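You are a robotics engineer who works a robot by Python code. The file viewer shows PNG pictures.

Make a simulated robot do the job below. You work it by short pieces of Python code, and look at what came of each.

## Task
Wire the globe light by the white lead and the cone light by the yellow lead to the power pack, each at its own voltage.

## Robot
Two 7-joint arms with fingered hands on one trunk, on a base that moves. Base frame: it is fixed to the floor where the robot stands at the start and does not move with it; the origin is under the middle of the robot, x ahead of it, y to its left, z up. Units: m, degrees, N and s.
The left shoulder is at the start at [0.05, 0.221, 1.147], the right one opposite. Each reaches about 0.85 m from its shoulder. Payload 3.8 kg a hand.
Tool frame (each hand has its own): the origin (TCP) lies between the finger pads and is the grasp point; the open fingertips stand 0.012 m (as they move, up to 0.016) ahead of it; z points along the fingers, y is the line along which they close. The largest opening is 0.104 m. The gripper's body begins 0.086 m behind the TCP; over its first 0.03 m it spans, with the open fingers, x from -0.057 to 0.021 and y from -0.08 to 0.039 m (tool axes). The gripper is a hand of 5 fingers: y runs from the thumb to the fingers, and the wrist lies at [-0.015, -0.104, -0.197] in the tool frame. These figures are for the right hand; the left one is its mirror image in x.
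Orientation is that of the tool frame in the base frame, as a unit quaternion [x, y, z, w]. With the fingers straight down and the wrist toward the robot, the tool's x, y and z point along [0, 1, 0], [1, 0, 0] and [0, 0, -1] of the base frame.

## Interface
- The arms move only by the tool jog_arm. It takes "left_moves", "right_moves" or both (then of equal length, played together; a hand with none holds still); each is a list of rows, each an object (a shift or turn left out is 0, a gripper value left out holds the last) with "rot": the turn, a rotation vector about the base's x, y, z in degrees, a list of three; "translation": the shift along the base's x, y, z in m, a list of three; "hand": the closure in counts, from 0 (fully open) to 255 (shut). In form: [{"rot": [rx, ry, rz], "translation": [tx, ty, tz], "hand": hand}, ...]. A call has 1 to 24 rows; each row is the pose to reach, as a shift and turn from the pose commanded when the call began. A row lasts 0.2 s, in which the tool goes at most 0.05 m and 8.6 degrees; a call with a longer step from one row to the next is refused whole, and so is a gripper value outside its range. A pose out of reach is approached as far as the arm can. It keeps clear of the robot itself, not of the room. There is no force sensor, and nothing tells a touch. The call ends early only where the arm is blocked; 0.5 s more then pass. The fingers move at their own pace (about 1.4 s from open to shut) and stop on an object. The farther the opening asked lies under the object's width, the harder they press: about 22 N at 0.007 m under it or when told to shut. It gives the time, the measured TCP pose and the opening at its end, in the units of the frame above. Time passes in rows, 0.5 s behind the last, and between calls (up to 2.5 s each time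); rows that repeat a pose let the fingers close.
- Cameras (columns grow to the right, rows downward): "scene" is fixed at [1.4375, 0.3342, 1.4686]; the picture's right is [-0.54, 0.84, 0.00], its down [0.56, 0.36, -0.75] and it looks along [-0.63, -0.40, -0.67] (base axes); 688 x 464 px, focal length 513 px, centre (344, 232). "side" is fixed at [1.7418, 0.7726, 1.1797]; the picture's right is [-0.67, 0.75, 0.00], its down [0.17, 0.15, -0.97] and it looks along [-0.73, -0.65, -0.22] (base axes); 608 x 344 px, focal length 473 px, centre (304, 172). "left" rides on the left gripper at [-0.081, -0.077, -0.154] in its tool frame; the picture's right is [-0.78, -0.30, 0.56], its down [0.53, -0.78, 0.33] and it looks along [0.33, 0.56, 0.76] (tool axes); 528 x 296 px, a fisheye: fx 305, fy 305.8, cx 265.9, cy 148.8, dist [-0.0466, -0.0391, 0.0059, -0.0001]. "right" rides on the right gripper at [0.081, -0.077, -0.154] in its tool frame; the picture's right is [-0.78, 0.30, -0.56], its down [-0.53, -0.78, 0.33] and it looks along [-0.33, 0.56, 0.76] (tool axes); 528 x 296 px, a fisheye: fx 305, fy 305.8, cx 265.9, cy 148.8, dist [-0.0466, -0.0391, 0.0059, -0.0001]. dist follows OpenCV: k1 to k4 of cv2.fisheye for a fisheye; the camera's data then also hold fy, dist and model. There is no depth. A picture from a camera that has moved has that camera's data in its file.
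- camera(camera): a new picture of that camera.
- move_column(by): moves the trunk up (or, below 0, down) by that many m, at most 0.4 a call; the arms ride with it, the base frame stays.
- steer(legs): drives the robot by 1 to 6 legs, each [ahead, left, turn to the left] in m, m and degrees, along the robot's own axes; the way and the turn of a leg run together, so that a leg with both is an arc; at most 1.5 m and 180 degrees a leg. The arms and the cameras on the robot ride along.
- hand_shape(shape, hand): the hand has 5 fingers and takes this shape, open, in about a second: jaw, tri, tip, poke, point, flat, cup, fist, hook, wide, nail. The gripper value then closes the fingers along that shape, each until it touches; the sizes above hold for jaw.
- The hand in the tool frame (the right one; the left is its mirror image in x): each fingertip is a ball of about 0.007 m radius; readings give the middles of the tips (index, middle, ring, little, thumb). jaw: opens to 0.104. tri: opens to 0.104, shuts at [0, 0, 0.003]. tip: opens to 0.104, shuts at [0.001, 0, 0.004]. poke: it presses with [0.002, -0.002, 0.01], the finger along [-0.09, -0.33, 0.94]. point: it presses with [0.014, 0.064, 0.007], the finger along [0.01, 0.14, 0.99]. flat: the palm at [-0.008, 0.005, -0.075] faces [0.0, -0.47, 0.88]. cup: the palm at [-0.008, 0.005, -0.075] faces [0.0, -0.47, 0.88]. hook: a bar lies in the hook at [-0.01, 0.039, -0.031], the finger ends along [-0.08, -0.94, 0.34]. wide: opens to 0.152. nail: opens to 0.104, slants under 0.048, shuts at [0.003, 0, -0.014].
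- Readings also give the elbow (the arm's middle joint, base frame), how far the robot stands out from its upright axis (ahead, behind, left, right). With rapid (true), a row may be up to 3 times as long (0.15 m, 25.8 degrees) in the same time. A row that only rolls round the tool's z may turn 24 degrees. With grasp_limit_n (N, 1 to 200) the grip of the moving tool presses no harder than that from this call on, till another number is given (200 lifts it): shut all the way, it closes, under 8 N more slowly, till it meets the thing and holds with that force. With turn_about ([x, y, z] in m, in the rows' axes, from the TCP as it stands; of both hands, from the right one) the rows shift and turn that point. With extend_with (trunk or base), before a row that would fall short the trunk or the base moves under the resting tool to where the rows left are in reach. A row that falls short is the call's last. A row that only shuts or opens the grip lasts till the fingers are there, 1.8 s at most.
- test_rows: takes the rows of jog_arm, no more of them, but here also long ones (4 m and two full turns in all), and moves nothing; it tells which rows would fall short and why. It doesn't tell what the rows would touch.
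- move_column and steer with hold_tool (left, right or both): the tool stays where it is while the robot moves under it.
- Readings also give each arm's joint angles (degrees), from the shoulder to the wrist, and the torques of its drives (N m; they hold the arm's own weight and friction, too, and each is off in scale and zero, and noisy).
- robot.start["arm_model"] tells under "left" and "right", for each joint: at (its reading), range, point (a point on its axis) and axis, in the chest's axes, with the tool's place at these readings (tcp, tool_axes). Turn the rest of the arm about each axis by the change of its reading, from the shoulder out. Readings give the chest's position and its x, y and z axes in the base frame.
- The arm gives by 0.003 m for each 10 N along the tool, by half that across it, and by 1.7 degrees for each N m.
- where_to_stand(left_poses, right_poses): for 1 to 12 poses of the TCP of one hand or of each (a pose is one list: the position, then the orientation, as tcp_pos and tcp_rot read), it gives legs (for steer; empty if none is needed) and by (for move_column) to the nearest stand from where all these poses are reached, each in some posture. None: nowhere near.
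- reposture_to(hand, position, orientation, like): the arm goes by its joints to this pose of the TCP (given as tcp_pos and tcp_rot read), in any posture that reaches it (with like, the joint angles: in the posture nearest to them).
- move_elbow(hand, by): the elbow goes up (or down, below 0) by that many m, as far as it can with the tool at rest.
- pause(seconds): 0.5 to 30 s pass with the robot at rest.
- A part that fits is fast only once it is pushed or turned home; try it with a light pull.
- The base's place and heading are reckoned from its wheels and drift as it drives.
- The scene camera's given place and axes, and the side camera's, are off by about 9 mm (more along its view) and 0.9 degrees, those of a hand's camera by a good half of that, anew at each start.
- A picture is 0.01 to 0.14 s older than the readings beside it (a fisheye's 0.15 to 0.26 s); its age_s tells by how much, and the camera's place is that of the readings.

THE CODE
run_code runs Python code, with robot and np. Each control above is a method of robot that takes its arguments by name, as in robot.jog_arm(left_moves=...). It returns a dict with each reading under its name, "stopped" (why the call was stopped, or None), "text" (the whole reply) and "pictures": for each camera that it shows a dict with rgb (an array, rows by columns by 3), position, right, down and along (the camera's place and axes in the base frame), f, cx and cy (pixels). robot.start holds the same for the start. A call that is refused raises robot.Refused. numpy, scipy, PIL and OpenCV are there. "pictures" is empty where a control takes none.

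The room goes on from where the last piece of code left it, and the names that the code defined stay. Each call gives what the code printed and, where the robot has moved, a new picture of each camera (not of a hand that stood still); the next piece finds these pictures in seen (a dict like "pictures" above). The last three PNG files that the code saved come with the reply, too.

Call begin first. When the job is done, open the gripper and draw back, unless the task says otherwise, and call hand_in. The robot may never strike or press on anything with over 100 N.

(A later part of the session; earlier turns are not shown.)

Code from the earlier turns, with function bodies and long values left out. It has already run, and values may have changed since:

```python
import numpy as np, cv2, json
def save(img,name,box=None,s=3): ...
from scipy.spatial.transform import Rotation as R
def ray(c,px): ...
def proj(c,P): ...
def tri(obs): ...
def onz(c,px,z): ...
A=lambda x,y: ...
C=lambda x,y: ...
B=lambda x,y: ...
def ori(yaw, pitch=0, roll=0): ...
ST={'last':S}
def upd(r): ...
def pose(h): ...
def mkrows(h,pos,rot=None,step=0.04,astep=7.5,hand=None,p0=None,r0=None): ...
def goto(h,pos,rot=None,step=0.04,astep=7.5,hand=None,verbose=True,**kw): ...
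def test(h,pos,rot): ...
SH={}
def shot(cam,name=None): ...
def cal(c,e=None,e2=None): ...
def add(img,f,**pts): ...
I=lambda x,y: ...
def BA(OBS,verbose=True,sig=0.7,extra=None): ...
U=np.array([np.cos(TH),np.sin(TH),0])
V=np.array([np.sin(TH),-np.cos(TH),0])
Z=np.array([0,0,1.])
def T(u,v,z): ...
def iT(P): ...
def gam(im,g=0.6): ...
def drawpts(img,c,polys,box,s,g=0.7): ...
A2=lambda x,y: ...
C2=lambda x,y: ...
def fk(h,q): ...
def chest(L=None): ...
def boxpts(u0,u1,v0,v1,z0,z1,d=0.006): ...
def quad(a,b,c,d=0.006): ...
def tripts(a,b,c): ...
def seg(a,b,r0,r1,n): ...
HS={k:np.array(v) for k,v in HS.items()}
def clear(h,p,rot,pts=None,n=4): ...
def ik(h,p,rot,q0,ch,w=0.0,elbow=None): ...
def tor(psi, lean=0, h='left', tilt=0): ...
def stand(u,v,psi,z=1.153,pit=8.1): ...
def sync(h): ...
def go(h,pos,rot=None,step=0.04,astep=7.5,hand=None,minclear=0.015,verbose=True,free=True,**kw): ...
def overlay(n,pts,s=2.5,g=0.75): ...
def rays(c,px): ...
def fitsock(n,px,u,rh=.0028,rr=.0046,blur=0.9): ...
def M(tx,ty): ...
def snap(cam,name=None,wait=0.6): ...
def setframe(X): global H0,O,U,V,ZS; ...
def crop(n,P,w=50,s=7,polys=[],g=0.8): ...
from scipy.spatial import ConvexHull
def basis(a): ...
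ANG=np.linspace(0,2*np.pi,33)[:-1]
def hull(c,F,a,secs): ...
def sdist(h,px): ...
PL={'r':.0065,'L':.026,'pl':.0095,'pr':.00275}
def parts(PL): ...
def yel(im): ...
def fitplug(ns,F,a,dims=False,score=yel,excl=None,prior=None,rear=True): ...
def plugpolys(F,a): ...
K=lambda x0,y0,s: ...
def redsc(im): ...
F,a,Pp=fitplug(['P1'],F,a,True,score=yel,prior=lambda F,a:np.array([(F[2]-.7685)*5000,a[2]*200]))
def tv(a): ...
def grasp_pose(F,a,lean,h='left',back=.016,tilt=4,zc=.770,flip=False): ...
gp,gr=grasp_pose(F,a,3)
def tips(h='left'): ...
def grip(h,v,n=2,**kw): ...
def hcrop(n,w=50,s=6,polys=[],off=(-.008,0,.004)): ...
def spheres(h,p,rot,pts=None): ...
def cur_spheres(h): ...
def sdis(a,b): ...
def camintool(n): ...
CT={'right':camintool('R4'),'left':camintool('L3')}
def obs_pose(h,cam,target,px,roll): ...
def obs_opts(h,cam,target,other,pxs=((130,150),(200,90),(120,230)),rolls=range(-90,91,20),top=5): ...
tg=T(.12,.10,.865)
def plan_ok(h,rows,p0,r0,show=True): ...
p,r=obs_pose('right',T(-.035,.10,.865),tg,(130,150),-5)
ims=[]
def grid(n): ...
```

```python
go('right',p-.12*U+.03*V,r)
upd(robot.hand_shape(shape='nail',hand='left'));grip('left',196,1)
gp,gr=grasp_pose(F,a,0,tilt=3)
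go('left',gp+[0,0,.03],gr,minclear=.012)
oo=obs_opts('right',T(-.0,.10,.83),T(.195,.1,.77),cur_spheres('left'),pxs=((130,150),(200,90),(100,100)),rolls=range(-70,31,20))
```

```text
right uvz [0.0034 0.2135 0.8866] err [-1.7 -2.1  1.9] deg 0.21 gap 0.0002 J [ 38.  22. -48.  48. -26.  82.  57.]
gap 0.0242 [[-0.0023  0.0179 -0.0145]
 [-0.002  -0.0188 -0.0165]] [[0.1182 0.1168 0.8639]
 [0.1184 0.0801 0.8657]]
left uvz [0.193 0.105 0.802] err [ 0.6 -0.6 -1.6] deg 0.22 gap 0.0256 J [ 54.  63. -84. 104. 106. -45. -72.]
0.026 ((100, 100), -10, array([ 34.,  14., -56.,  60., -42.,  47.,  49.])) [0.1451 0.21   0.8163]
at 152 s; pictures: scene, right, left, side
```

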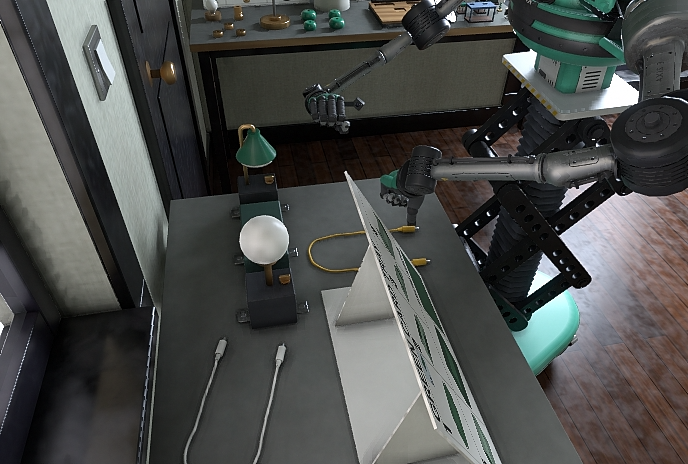

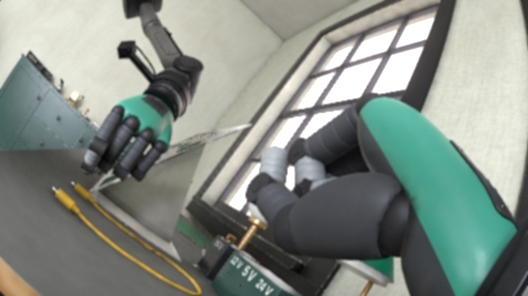

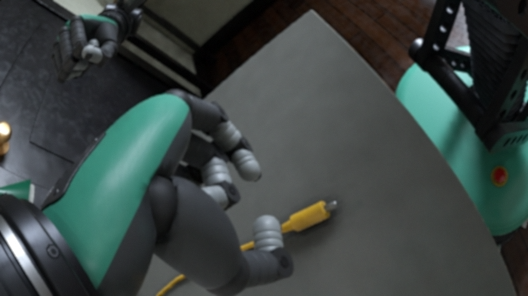

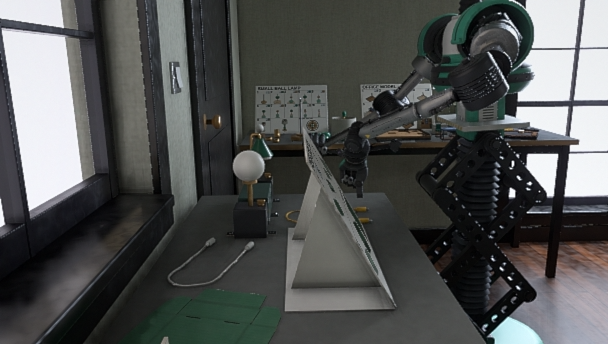

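```python
oo=obs_opts('right',T(.01,.03,.84),T(.195,.1,.77),cur_spheres('left'),pxs=((130,150),(200,90),(100,100)),rolls=range(-70,31,10))
p,r=oo[0][4:];go('right',p,r)
snap('right','Q1');shot('left','Q2')
F,a,_=fitplug(['Q1','Q2'],F,a,excl={});print(iT(F),tv(a))
save(np.hstack([crop(n,F-.008*a,40,9,plugpolys(F,a)) for n in('Q1','Q2')]),'b.png',None,1)
```

```text
0.032 ((100, 100), -10, array([ 17.,  26., -51.,  89., -44.,  18.,  49.])) [0.1061 0.184  0.8203]
0.024 ((100, 100), -20, array([ 17.,  26., -52.,  92., -46.,  19.,  43.])) [0.1143 0.1798 0.8379]
0.018 ((100, 100), 0, array([ 17.,  26., -52.,  86., -38.,  17.,  53.])) [0.0988 0.1849 0.8019]
0.016 ((100, 100), -30, array([ 17.,  27., -52.,  94., -51.,  20.,  39.])) [0.1232 0.1725 0.8541]
0.011 ((130, 150), 0, array([ 20.,  23., -54.,  79., -37.,  28.,  59.])) [0.1242 0.1662 0.7981]
right uvz [0.1067 0.1842 0.8204] err [0.6 0.2 0.1] deg 0.39 gap 0.0002 J [ 17.  26. -52.  89. -43.  18.  49.]
[0.196  0.0864 0.7679] [ 0.1493 -0.9887  0.0114]
Q1 box 54 55 s 9
Q2 box 276 171 s 9
at 154 s; pictures: scene, right, side, b.png
```

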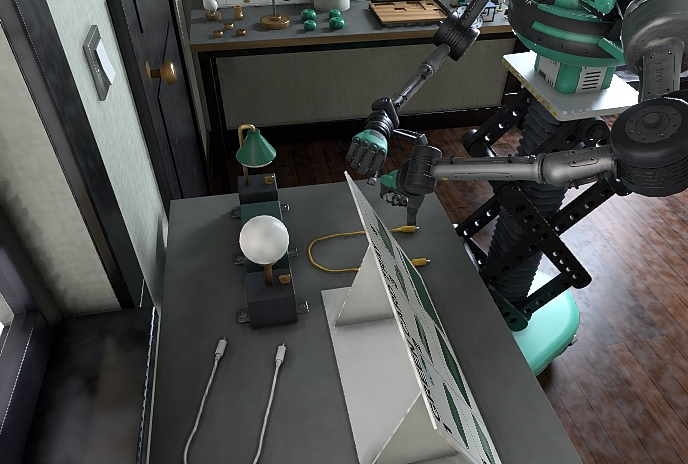

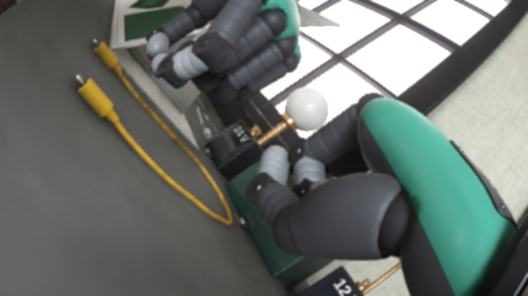

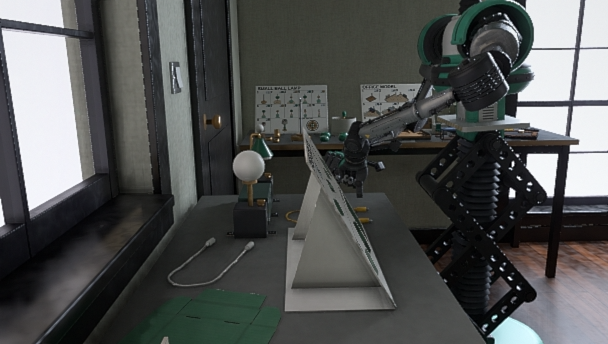

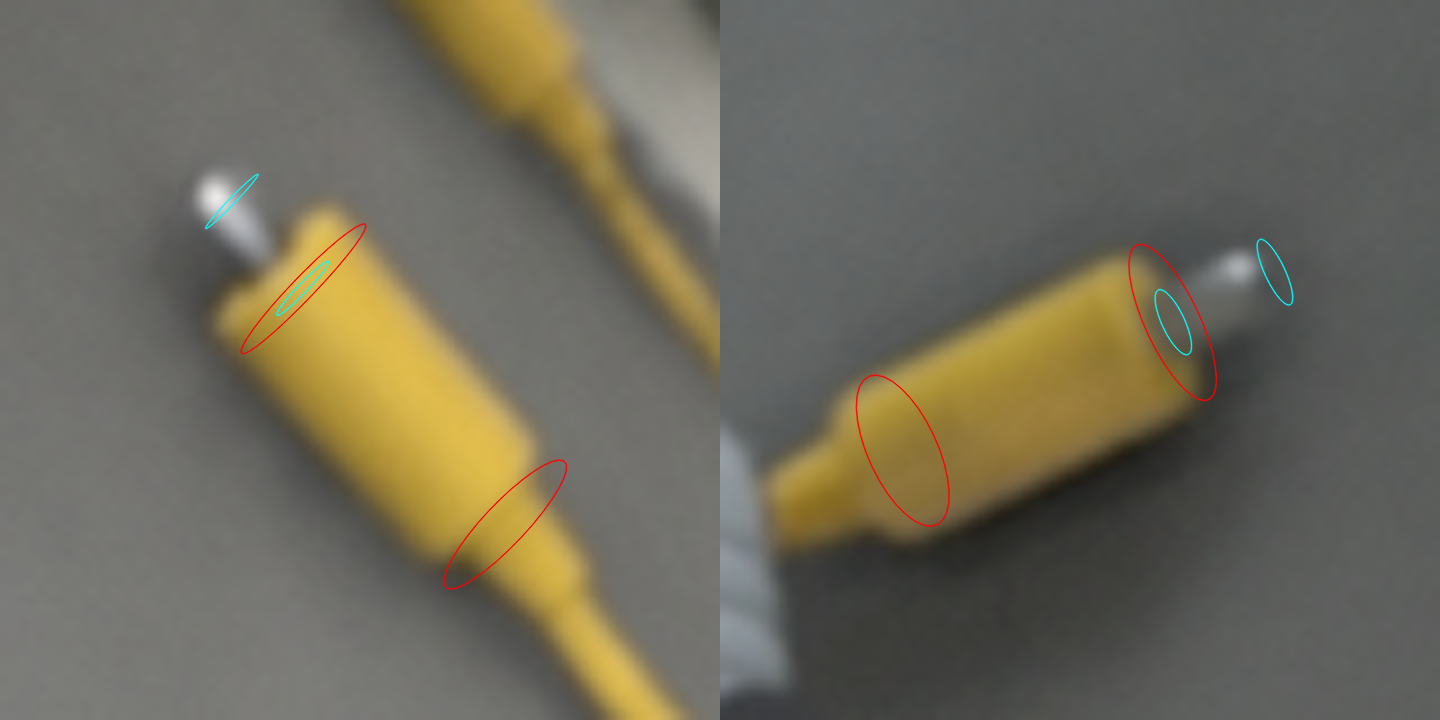

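```python
ZP=.768
flat=lambda F,a:np.array([(F[2]-ZP)*5000,a[2]*200])
F,a,_=fitplug(['Q2'],F,a,prior=flat);print(iT(F),tv(a))
PCN=np.array([-.0022,-.0005,-.0155])
def grasp_pose(F,a,lean,h='left',back=.015,tilt=3,zc=.7685,flip=False,pc=None):
    pc=PCN if pc is None else pc
    at=tv(a);ps=np.degrees(np.arctan2(at[0],at[1]))+(90 if (h=='left')!=flip else -90)
    r=tor(ps,lean,h,tilt);G=F-a*back;G[2]=zc
    return G-r.apply(pc*[1 if h=='left' else -1,1,1]),r
gp,gr=grasp_pose(F,a,0)
go('left',gp+[0,0,.012],gr,step=.01,minclear=.004)
go('left',gp+[0,0,.004],gr,step=.004,minclear=None)
ims=[]
for i,dz in enumerate((.002,.0,-.002)):
    go('left',gp+[0,0,dz],gr,step=.004,minclear=None,free=False,verbose=False);snap('right',f'Q3{i}');print(dz,(pose('left')[0]-gp)*1000,*tips(),ST['last']['left_joint torques'])
    ims.append(crop(f'Q3{i}',F-.012*a,40,7))
shot('left','Q4')
save(np.hstack(ims),'a.png',None,1);save(crop('Q4',F-.012*a,50,7,plugpolys(F,a)),'b.png',None,1)
```

```text
[0.1958 0.0878 0.768 ] [ 0.1429 -0.9897 -0.0002]
left uvz [0.1914 0.1059 0.7662] err [-0.6  1.3  1.2] deg 0.3 gap 0.0256 J [ 51.  58. -84.  97. 108. -47. -80.]
left uvz [0.192  0.1039 0.7566] err [ 0.  -0.7 -0.4] deg 0.28 gap 0.0256 J [ 50.  58. -84.  96. 108. -46. -81.]
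0.002 [-0.4721  0.0234  2.0526] [[-0.0034  0.0195 -0.0149]
 [-0.0016 -0.0198 -0.0154]] [[0.1736 0.0983 0.7709]
 [0.2122 0.1055 0.7695]] [10.06, 3.61, 3.85, 3.44, 0.6, -0.04, 0.01]
Q30 box 59 60 s 7
0.0 [-1.2721 -0.8766  0.6526] [[-0.0034  0.0195 -0.0149]
 [-0.0016 -0.0198 -0.0154]] [[0.1724 0.0984 0.7695]
 [0.211  0.1056 0.7681]] [10.81, 3.53, 3.89, 3.65, 0.53, -0.01, -0.03]
Q31 box 59 60 s 7
-0.002 [ 0.1279 -1.4766  1.2526] [[-0.0034  0.0195 -0.0149]
 [-0.0021 -0.0198 -0.0151]] [[0.173  0.0997 0.77  ]
 [0.2117 0.1065 0.7685]] [8.96, 2.53, 2.75, 3.67, 0.26, 0.01, 0.02]
Q32 box 59 61 s 7
Q4 box 218 148 s 7
at 160 s; pictures: scene, left, side, a.png, b.png
```

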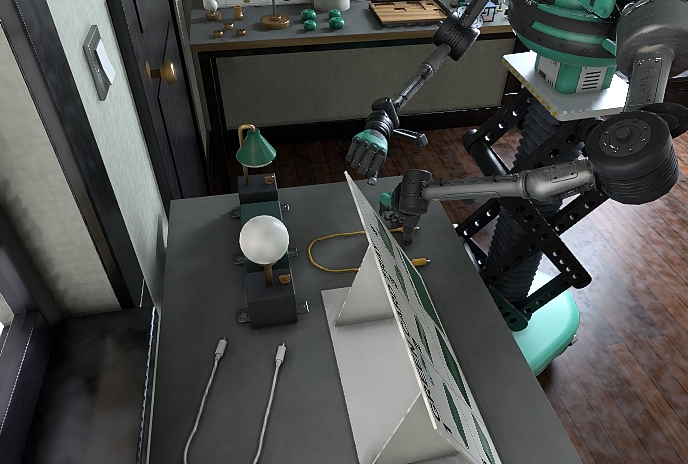

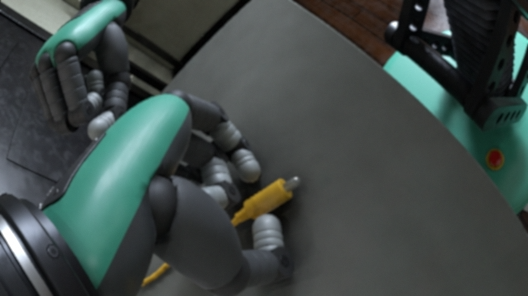

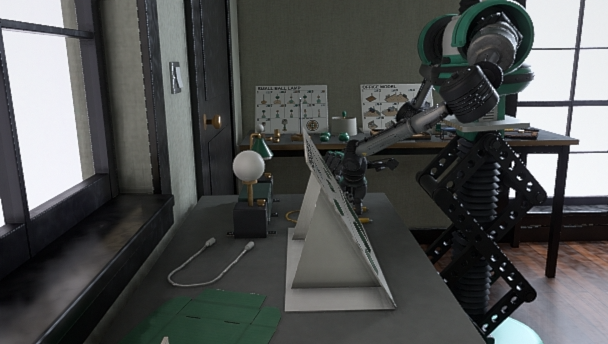

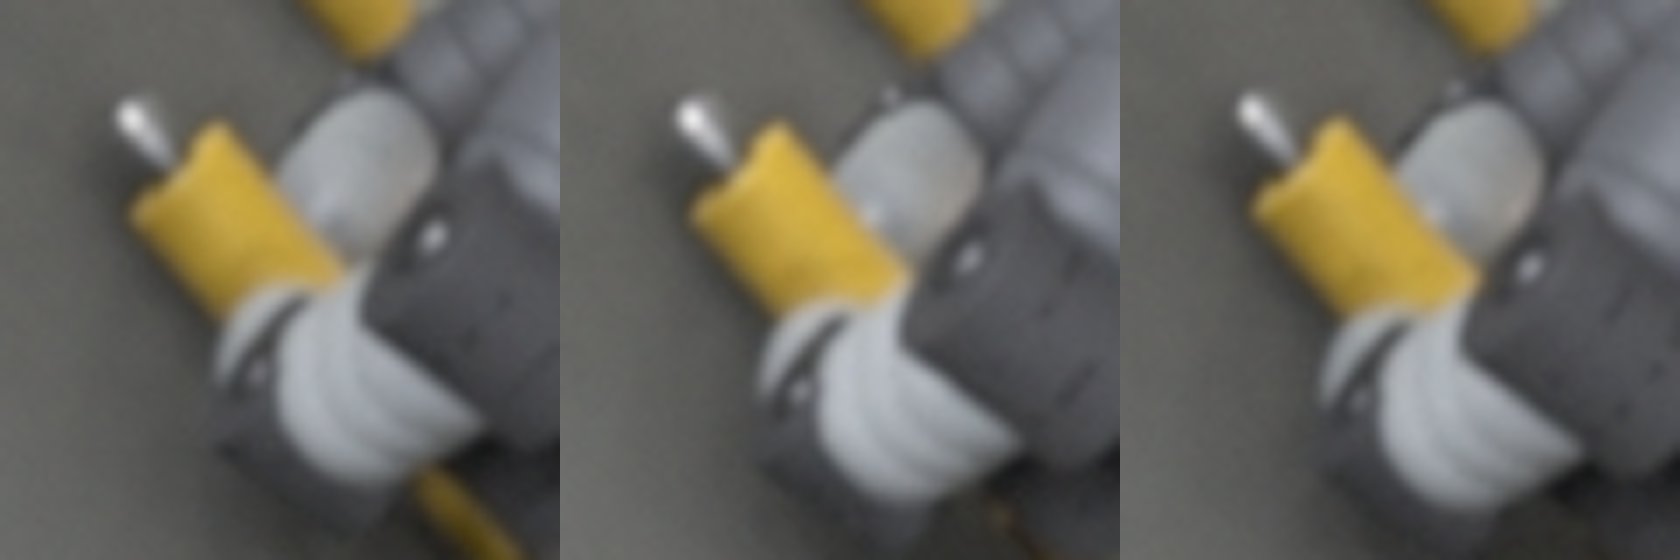

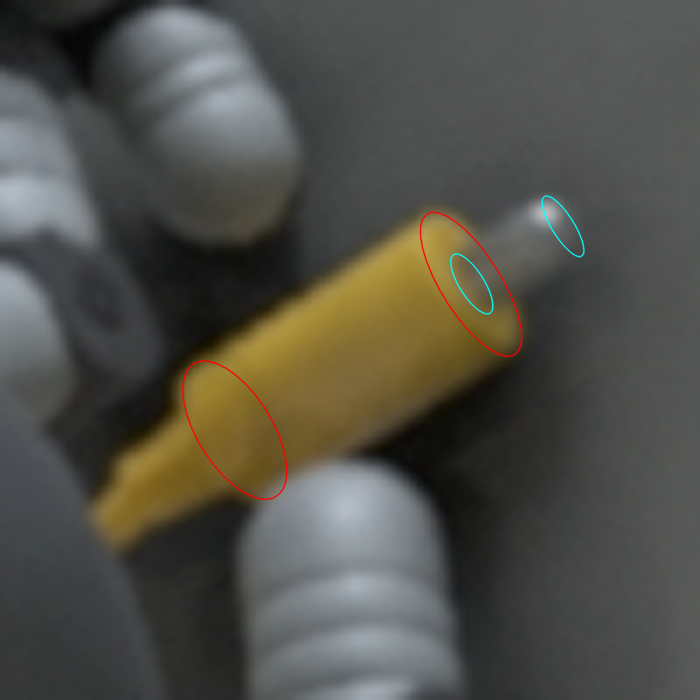

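```python
go('left',gp+[0,0,-.0007],gr,minclear=None,free=False,verbose=False)
grip('left',255,2,grasp_limit_n=5);snap('left','Q5');shot('right','Q5r');print(ST['last']['left_finger_gap'],*tips())
go('left',gp+[0,0,.024],gr,step=.008,minclear=None);snap('left','Q6');shot('right','Q6r');print(*tips())
save(np.vstack([np.hstack([hcrop(n,off=(-.008,0,-.015)) for n in('Q5','Q6')]),np.hstack([crop('Q5r',F-.012*a,50,6),crop('Q6r',F-.012*a+[0,0,.02],50,6)])]),'b.png',None,1)
```

```text
gap 0.0083 [[-0.004   0.0101 -0.0138]
 [-0.0028 -0.0129 -0.0156]] [[0.1817 0.0999 0.7666]
 [0.2044 0.1044 0.7674]]
0.0085 [[-0.0033  0.0102 -0.0138]
 [-0.0028 -0.0129 -0.0156]] [[0.1816 0.1004 0.7667]
 [0.2045 0.1042 0.7674]]
left uvz [0.1918 0.1049 0.7774] err [-0.2  0.3  0.4] deg 0.5 gap 0.0065 J [ 53.  60. -85.  99. 107. -47. -78.]
[[-0.0041  0.0094 -0.0126]
 [-0.0012 -0.0132 -0.0151]] [[0.1836 0.0997 0.7902]
 [0.2057 0.1057 0.7916]]
Q5 box 219 145 s 6
Q6 box 220 144 s 6
Q5r box 49 50 s 6
Q6r box 71 31 s 6
at 164 s; pictures: scene, left, side, b.png
```

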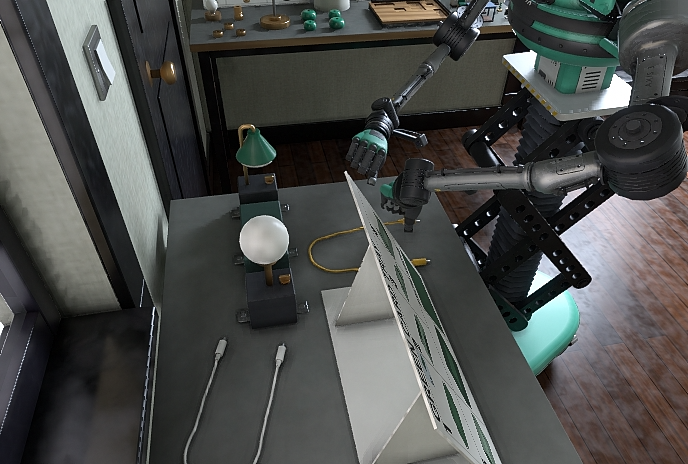

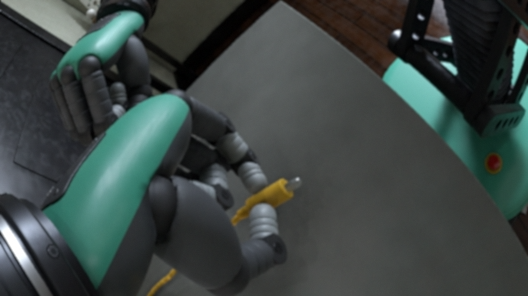

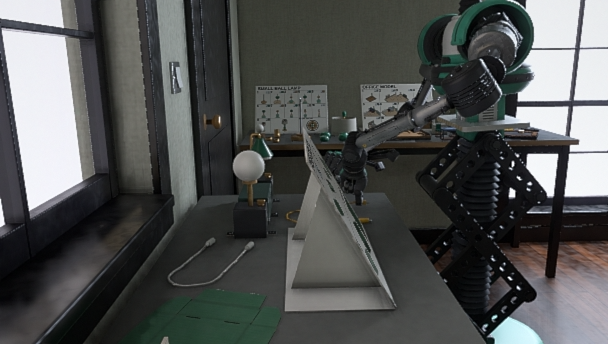

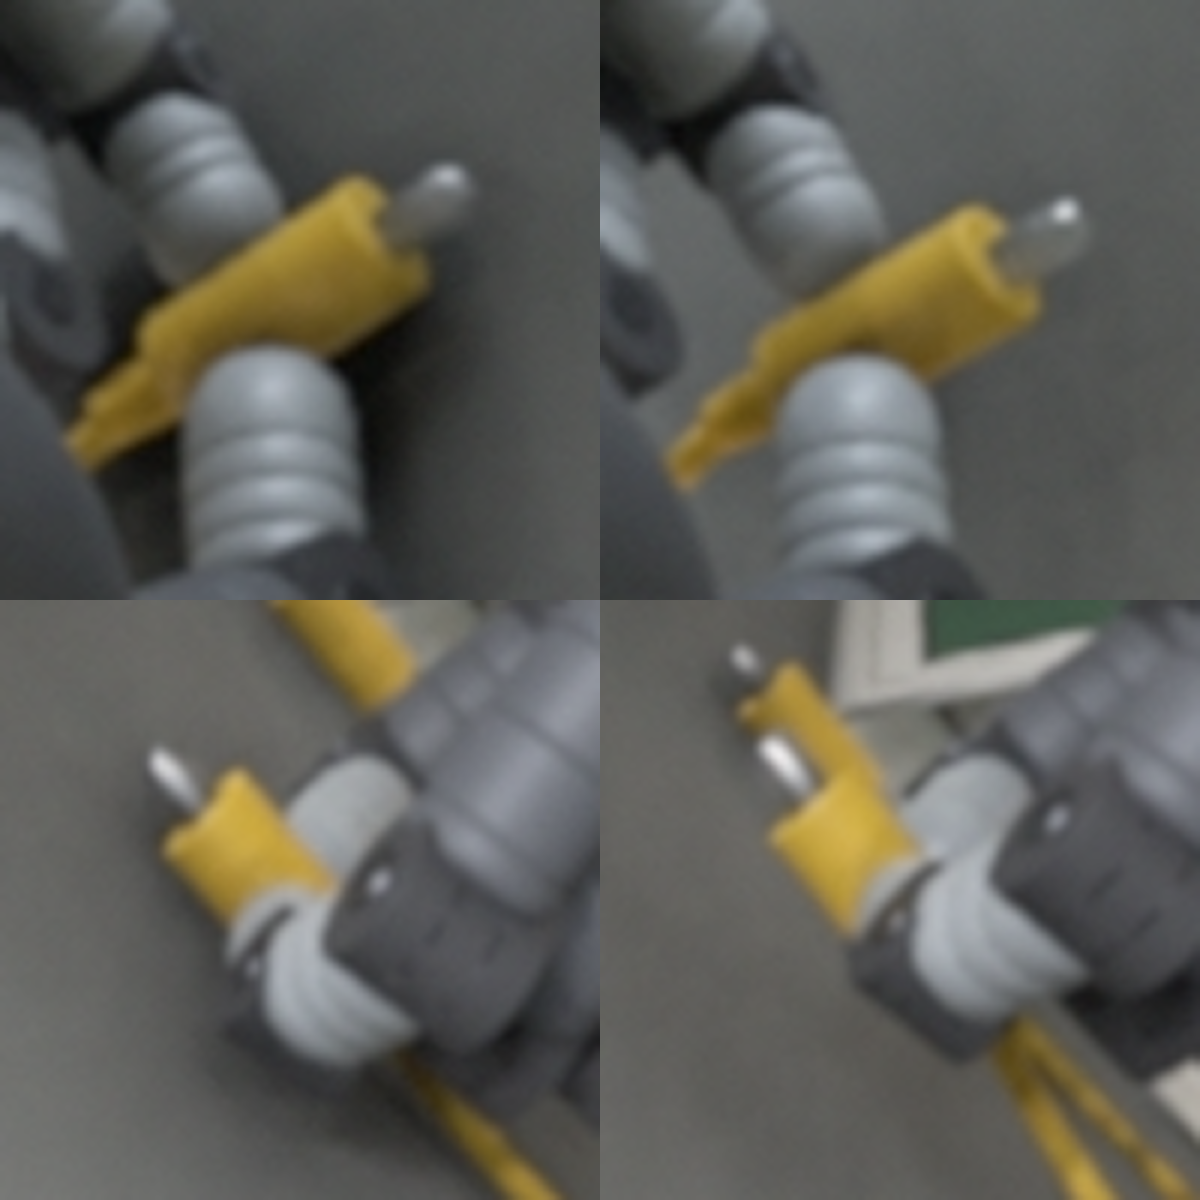

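```python
for i in range(2):
    snap('left',f'Q7{i}',5);shot('right',f'Q7{i}r');print(ST['last']['left_finger_gap'],*tips())
save(np.vstack([np.hstack([hcrop(n,off=(-.008,0,-.015)) for n in('Q6','Q70','Q71')]),np.hstack([crop(n,F-.012*a+[0,0,.02],50,6) for n in('Q6r','Q70r','Q71r')])]),'b.png',None,1)
```

```text
0.0065 [[-0.0041  0.0094 -0.0126]
 [-0.0012 -0.0132 -0.0151]] [[0.1835 0.0996 0.7902]
 [0.2056 0.1057 0.7916]]
0.0065 [[-0.0041  0.0094 -0.0126]
 [-0.0012 -0.0132 -0.0151]] [[0.1835 0.0996 0.7902]
 [0.2056 0.1057 0.7916]]
Q6 box 220 144 s 6
Q70 box 219 144 s 6
Q71 box 219 144 s 6
Q6r box 71 31 s 6
Q70r box 71 31 s 6
Q71r box 71 31 s 6
at 174 s; pictures: scene, side, b.png
```

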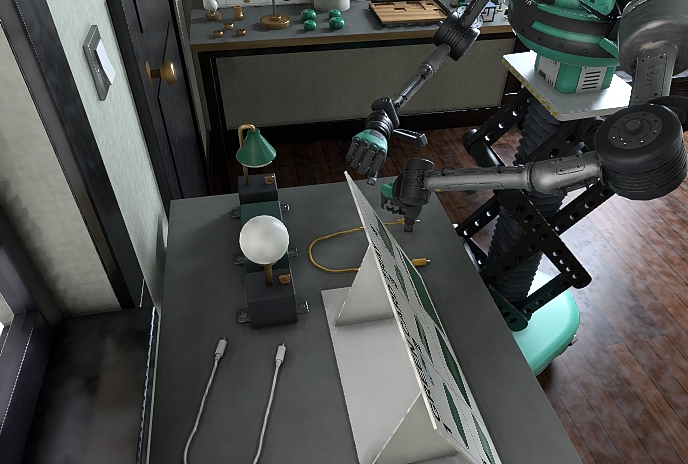

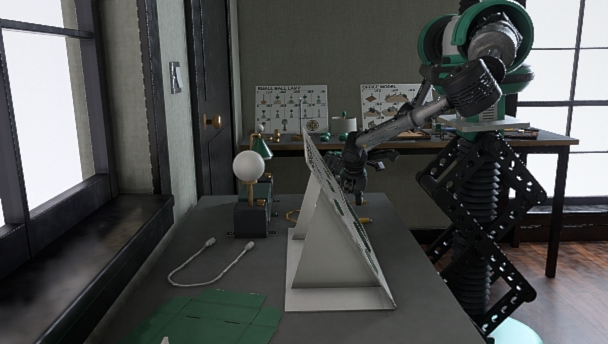

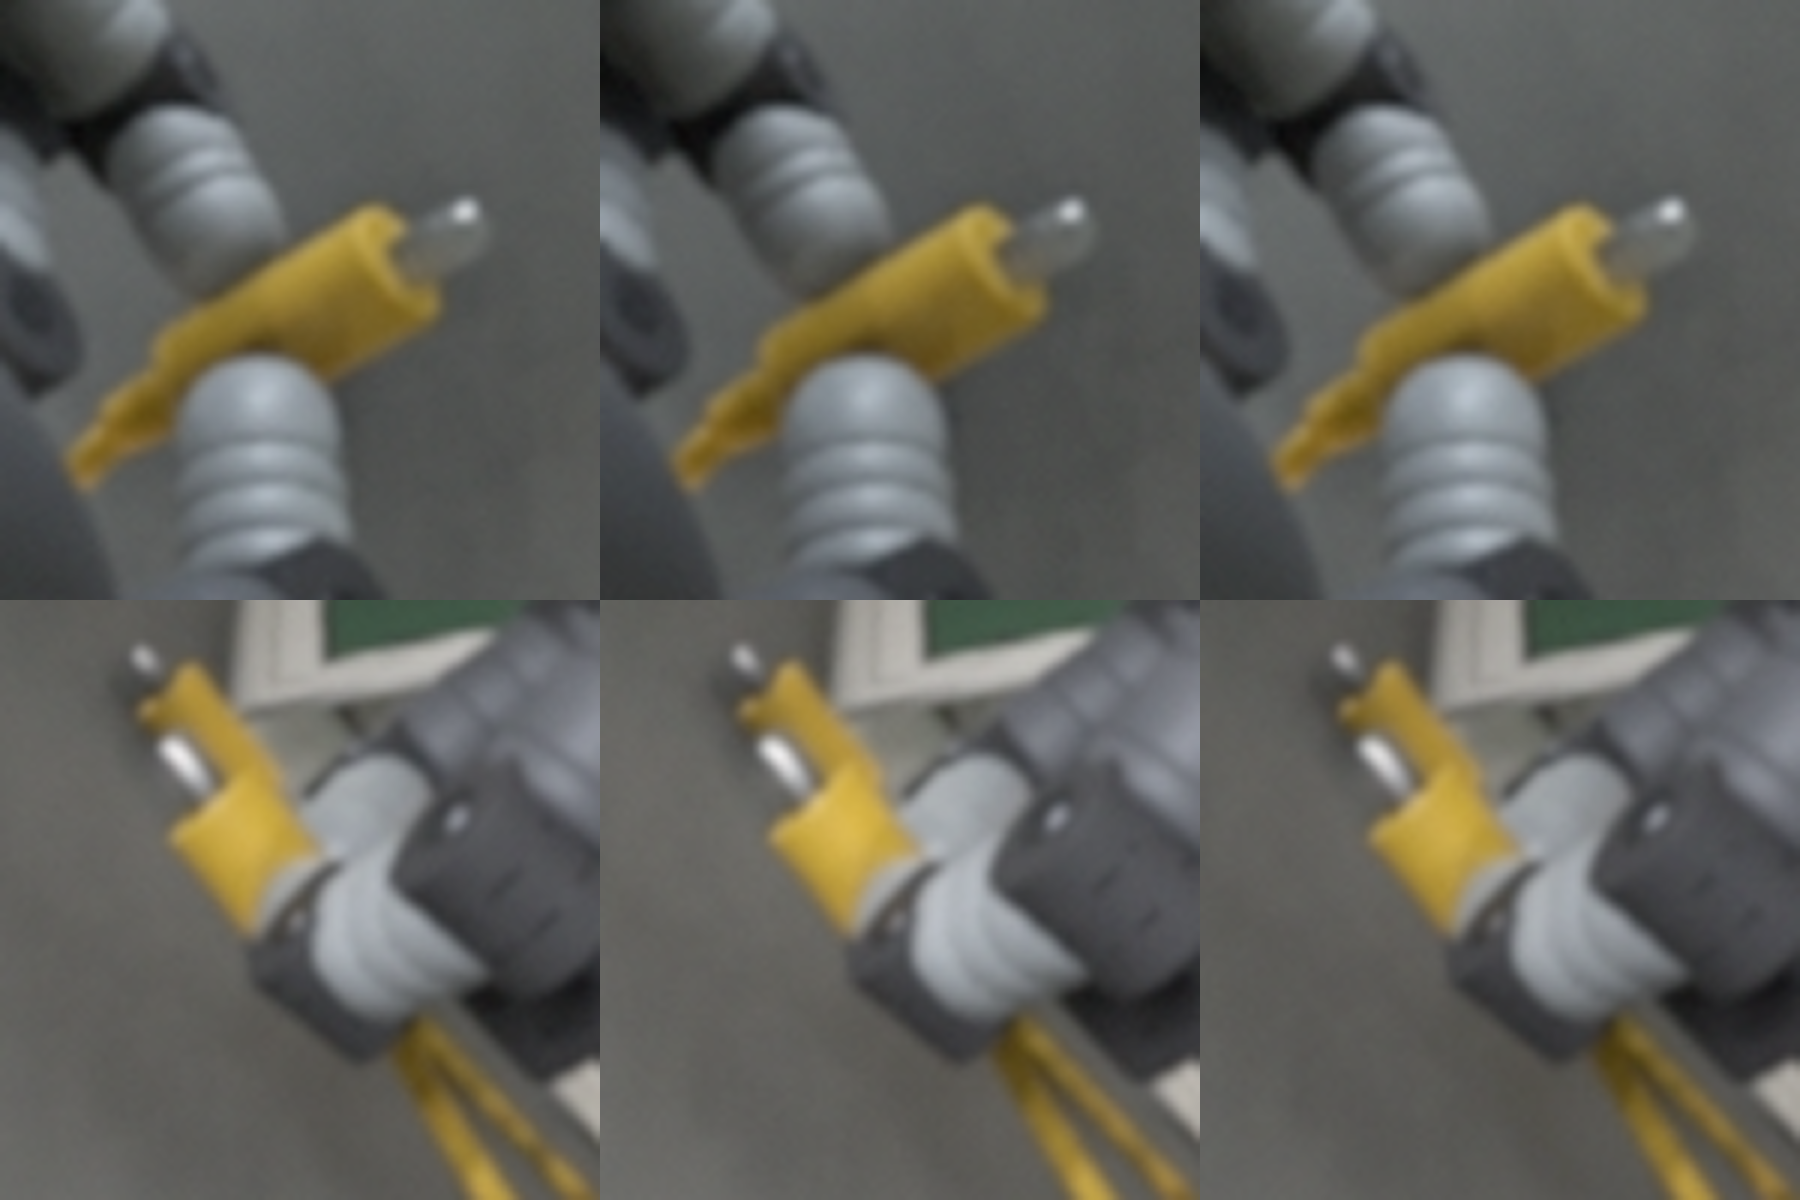

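```python
def capmask(c,a,b,r):
    q=[]
    for P in(a,b):
        d,e1,e2=basis(P-c['position']);q.append(proj(c,P+r*(np.cos(ANG)[:,None]*e1+np.sin(ANG)[:,None]*e2)))
    q=np.vstack(q);return q[ConvexHull(q).vertices]
def fmask(n,h='left',G=None):
    c=cal(SH[n]);st=SH[n]['state'];p=np.array(st[h+'_tcp_pos']);r=R.from_quat(st[h+'_tcp_rot']);t=np.array(st[h+'_fingertips'])
    nail=st[h+'_shape']=='nail';mid=p+r.apply((t[0]+t[4])/2);out=[]
    for tp,d in((t[0],[0,.016,-.001] if nail else [0,.009,-.013]),(t[4],[0,-.02,-.006] if nail else [0,-.009,-.019])):
        A_,B_=p+r.apply(tp),p+r.apply(tp+d)
        if np.linalg.norm(A_-c['position'])<np.linalg.norm(mid-c['position'])+.002:out.append(capmask(c,A_,B_,.0085))
    return out
def intool(F,a,h='left',st=None):
    st=st or ST['last'];p=np.array(st[h+'_tcp_pos']);r=R.from_quat(st[h+'_tcp_rot']);return r.inv().apply(F-p),r.inv().apply(a)
PL.update(r=.0068,L=.025,pl=.009)
F2,a2,_=fitplug(['Q71','Q71r'],F+[0,0,.024],a,excl={n:fmask(n) for n in('Q71','Q71r')})
Ft,at=intool(F2,a2);print(iT(F2),tv(a2),Ft,at,Ft-at*.015)
save(np.hstack([crop(n,F2-.008*a2,40,9,plugpolys(F2,a2)) for n in('Q71','Q71r')]),'b.png',None,1)
```

```text
[0.1944 0.0871 0.7872] [ 0.1762 -0.9842 -0.0154] [-0.018   0.0002 -0.01  ] [-0.9993 -0.0359  0.0111] [-0.003   0.0008 -0.0102]
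Q71 box 237 153 s 9
Q71r box 76 38 s 9
at 174 s; pictures: b.png
```

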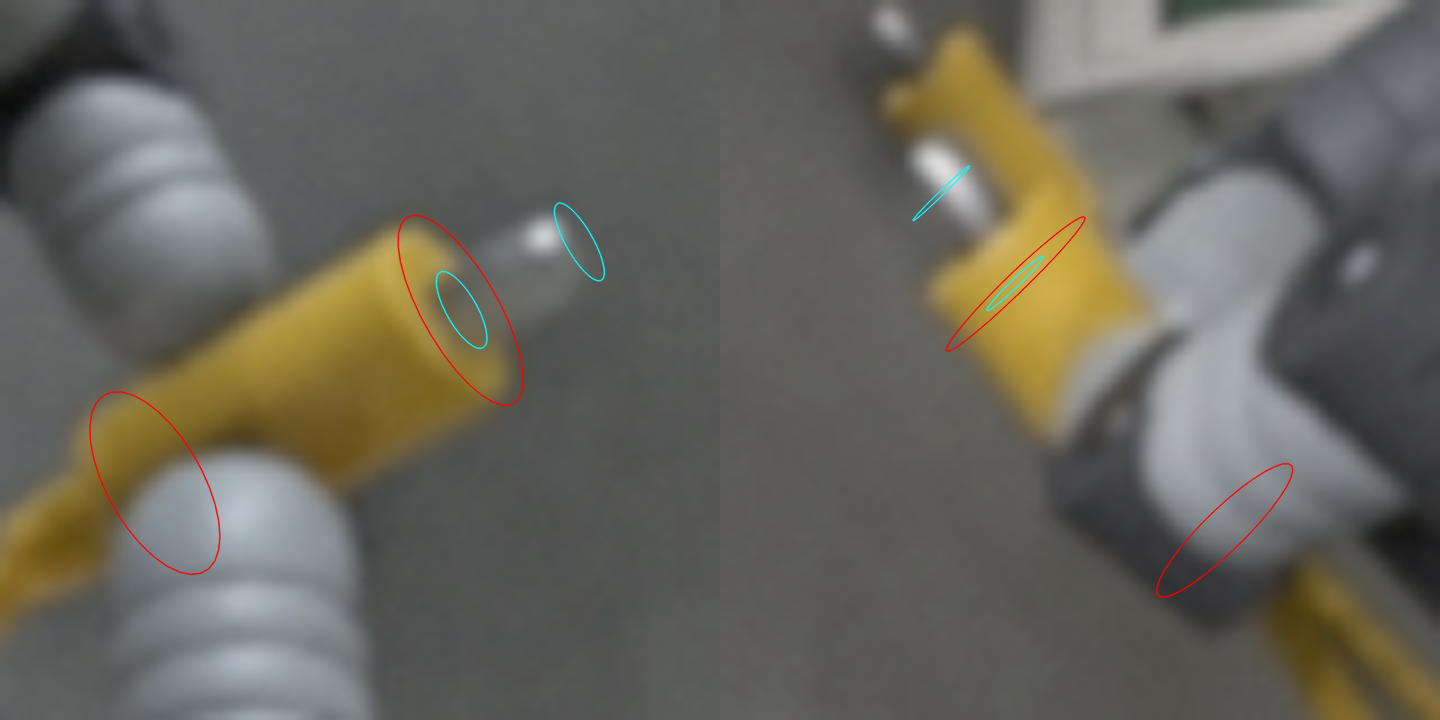

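```python
go('left',gp+[0,0,.010],gr,step=.008,minclear=None)
ns=[]
for f in(5,9,14):
    grip('left',255,2,grasp_limit_n=f);snap('left',f'G{f}');shot('right',f'G{f}r');print(f,ST['last']['left_finger_gap'],tips()[0].ravel());ns.append(f'G{f}')
    if ST['last']['left_finger_gap']<.002:break
save(np.vstack([np.hstack([hcrop(n,off=(-.008,0,-.015)) for n in ns]),np.hstack([crop(n+'r',F-.012*a+[0,0,.01],50,6) for n in ns])]),'b.png',None,1)
```

```text
left uvz [0.1903 0.1049 0.7631] err [-1.7  0.3  0.1] deg 0.29 gap 0.0065 J [ 52.  58. -85.  97. 107. -46. -80.]
gap 0.0065 [[-0.0038  0.0081 -0.014 ]
 [-0.0012 -0.0132 -0.0151]] [[0.1835 0.1002 0.7777]
 [0.2043 0.1058 0.7777]]
5 0.0061 [-0.0038  0.0081 -0.014  -0.0016 -0.0137 -0.0141]
gap 0.0053 [[-0.0044  0.0088 -0.0129]
 [-0.0024 -0.0132 -0.0152]] [[0.1829 0.0996 0.7766]
 [0.2045 0.1047 0.7778]]
9 0.0053 [-0.0044  0.0088 -0.0129 -0.0024 -0.0132 -0.0152]
gap 0.005 [[-0.0063  0.0078 -0.013 ]
 [-0.0024 -0.0132 -0.0152]] [[0.1842 0.0978 0.7766]
 [0.2045 0.1047 0.7778]]
14 0.0045 [-0.0092  0.0081 -0.012  -0.0024 -0.0132 -0.0152]
G5 box 218 142 s 6
G9 box 218 142 s 6
G14 box 218 142 s 6
G5r box 60 41 s 6
G9r box 60 41 s 6
G14r box 60 41 s 6
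at 178 s; pictures: scene, left, side, b.png
```

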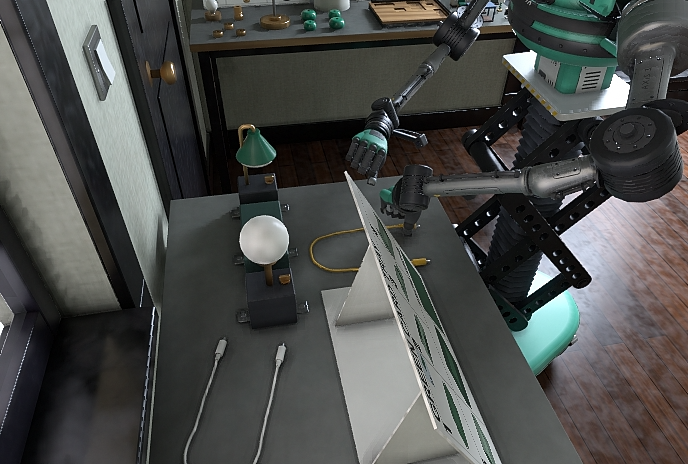

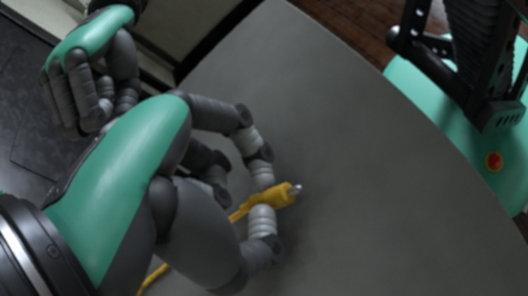

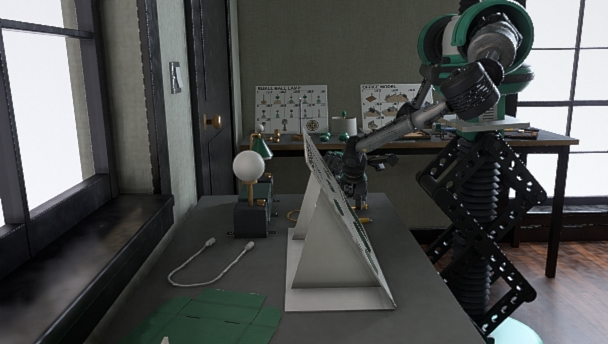

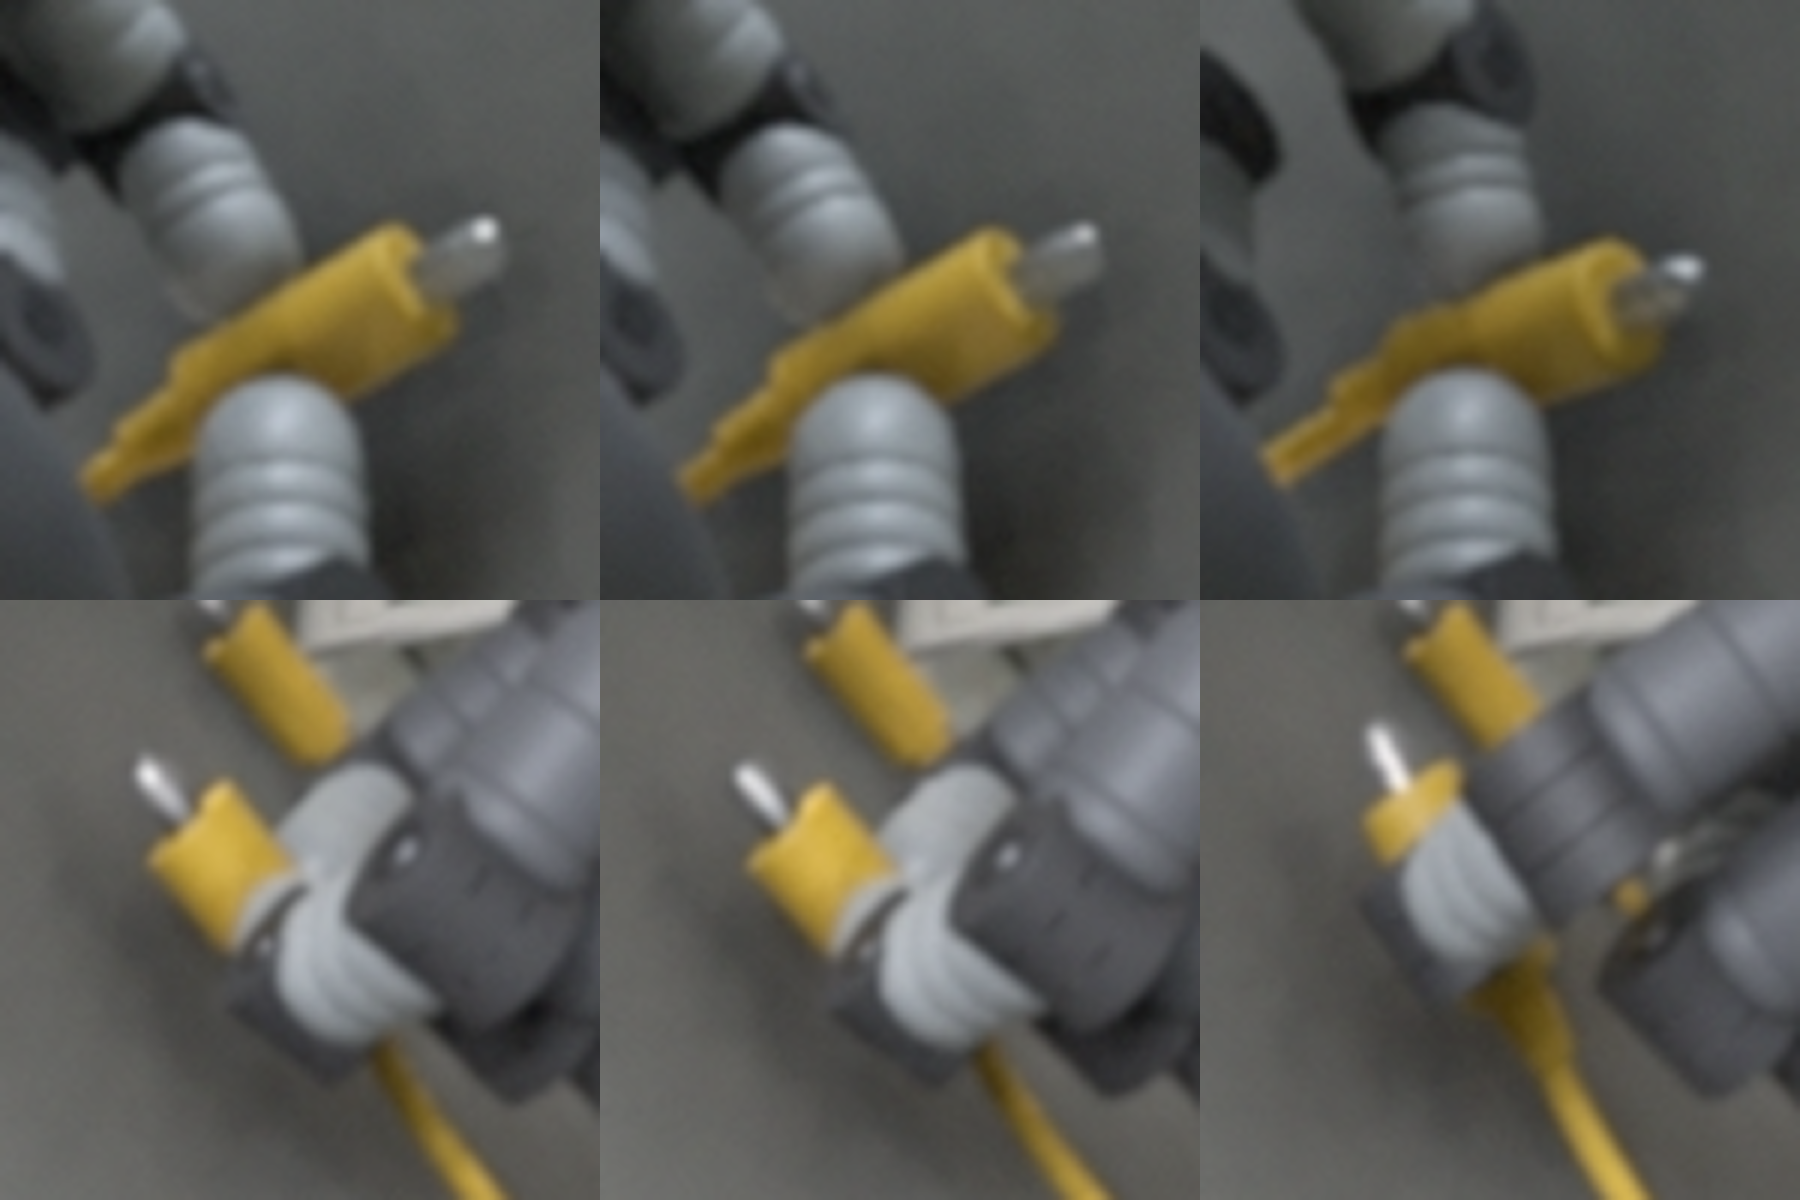

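```python
grip('left',255,2,grasp_limit_n=5)
go('left',gp+[0,0,.002],gr,step=.004,minclear=None,free=False)
grip('left',196,2)
go('left',gp+[0,0,.025],gr,step=.01,minclear=None);snap('left','Q8');shot('right','Q8r')
F,a,_=fitplug(['Q8'],F,a,prior=flat,excl={'Q8':fmask('Q8')});print(iT(F),tv(a))
save(np.hstack([crop(n,F-.008*a,40,9,plugpolys(F,a)) for n in('Q8','Q8r')]),'b.png',None,1)
```

```text
gap 0.0044 [[-0.0039  0.008  -0.0127]
 [-0.0039 -0.0123 -0.0145]] [[0.1836 0.1002 0.7764]
 [0.2038 0.1031 0.7772]]
left uvz [0.1929 0.1051 0.7557] err [0.8 0.5 0.7] deg 0.27 gap 0.0052 J [ 51.  58. -84.  96. 108. -46. -82.]
gap 0.024 [[-0.0032  0.0194 -0.0133]
 [-0.0034 -0.02   -0.0148]] [[0.1737 0.0986 0.7695]
 [0.2127 0.1042 0.7689]]
left uvz [0.1913 0.1035 0.7775] err [-0.7 -1.1 -0.5] deg 0.17 gap 0.024 J [ 52.  60. -84.  99. 107. -47. -78.]
[0.1965 0.0859 0.768 ] [ 0.0621 -0.9981 -0.0001]
Q8 box 254 164 s 9
Q8r box 54 54 s 9
at 184 s; pictures: scene, left, side, b.png
```

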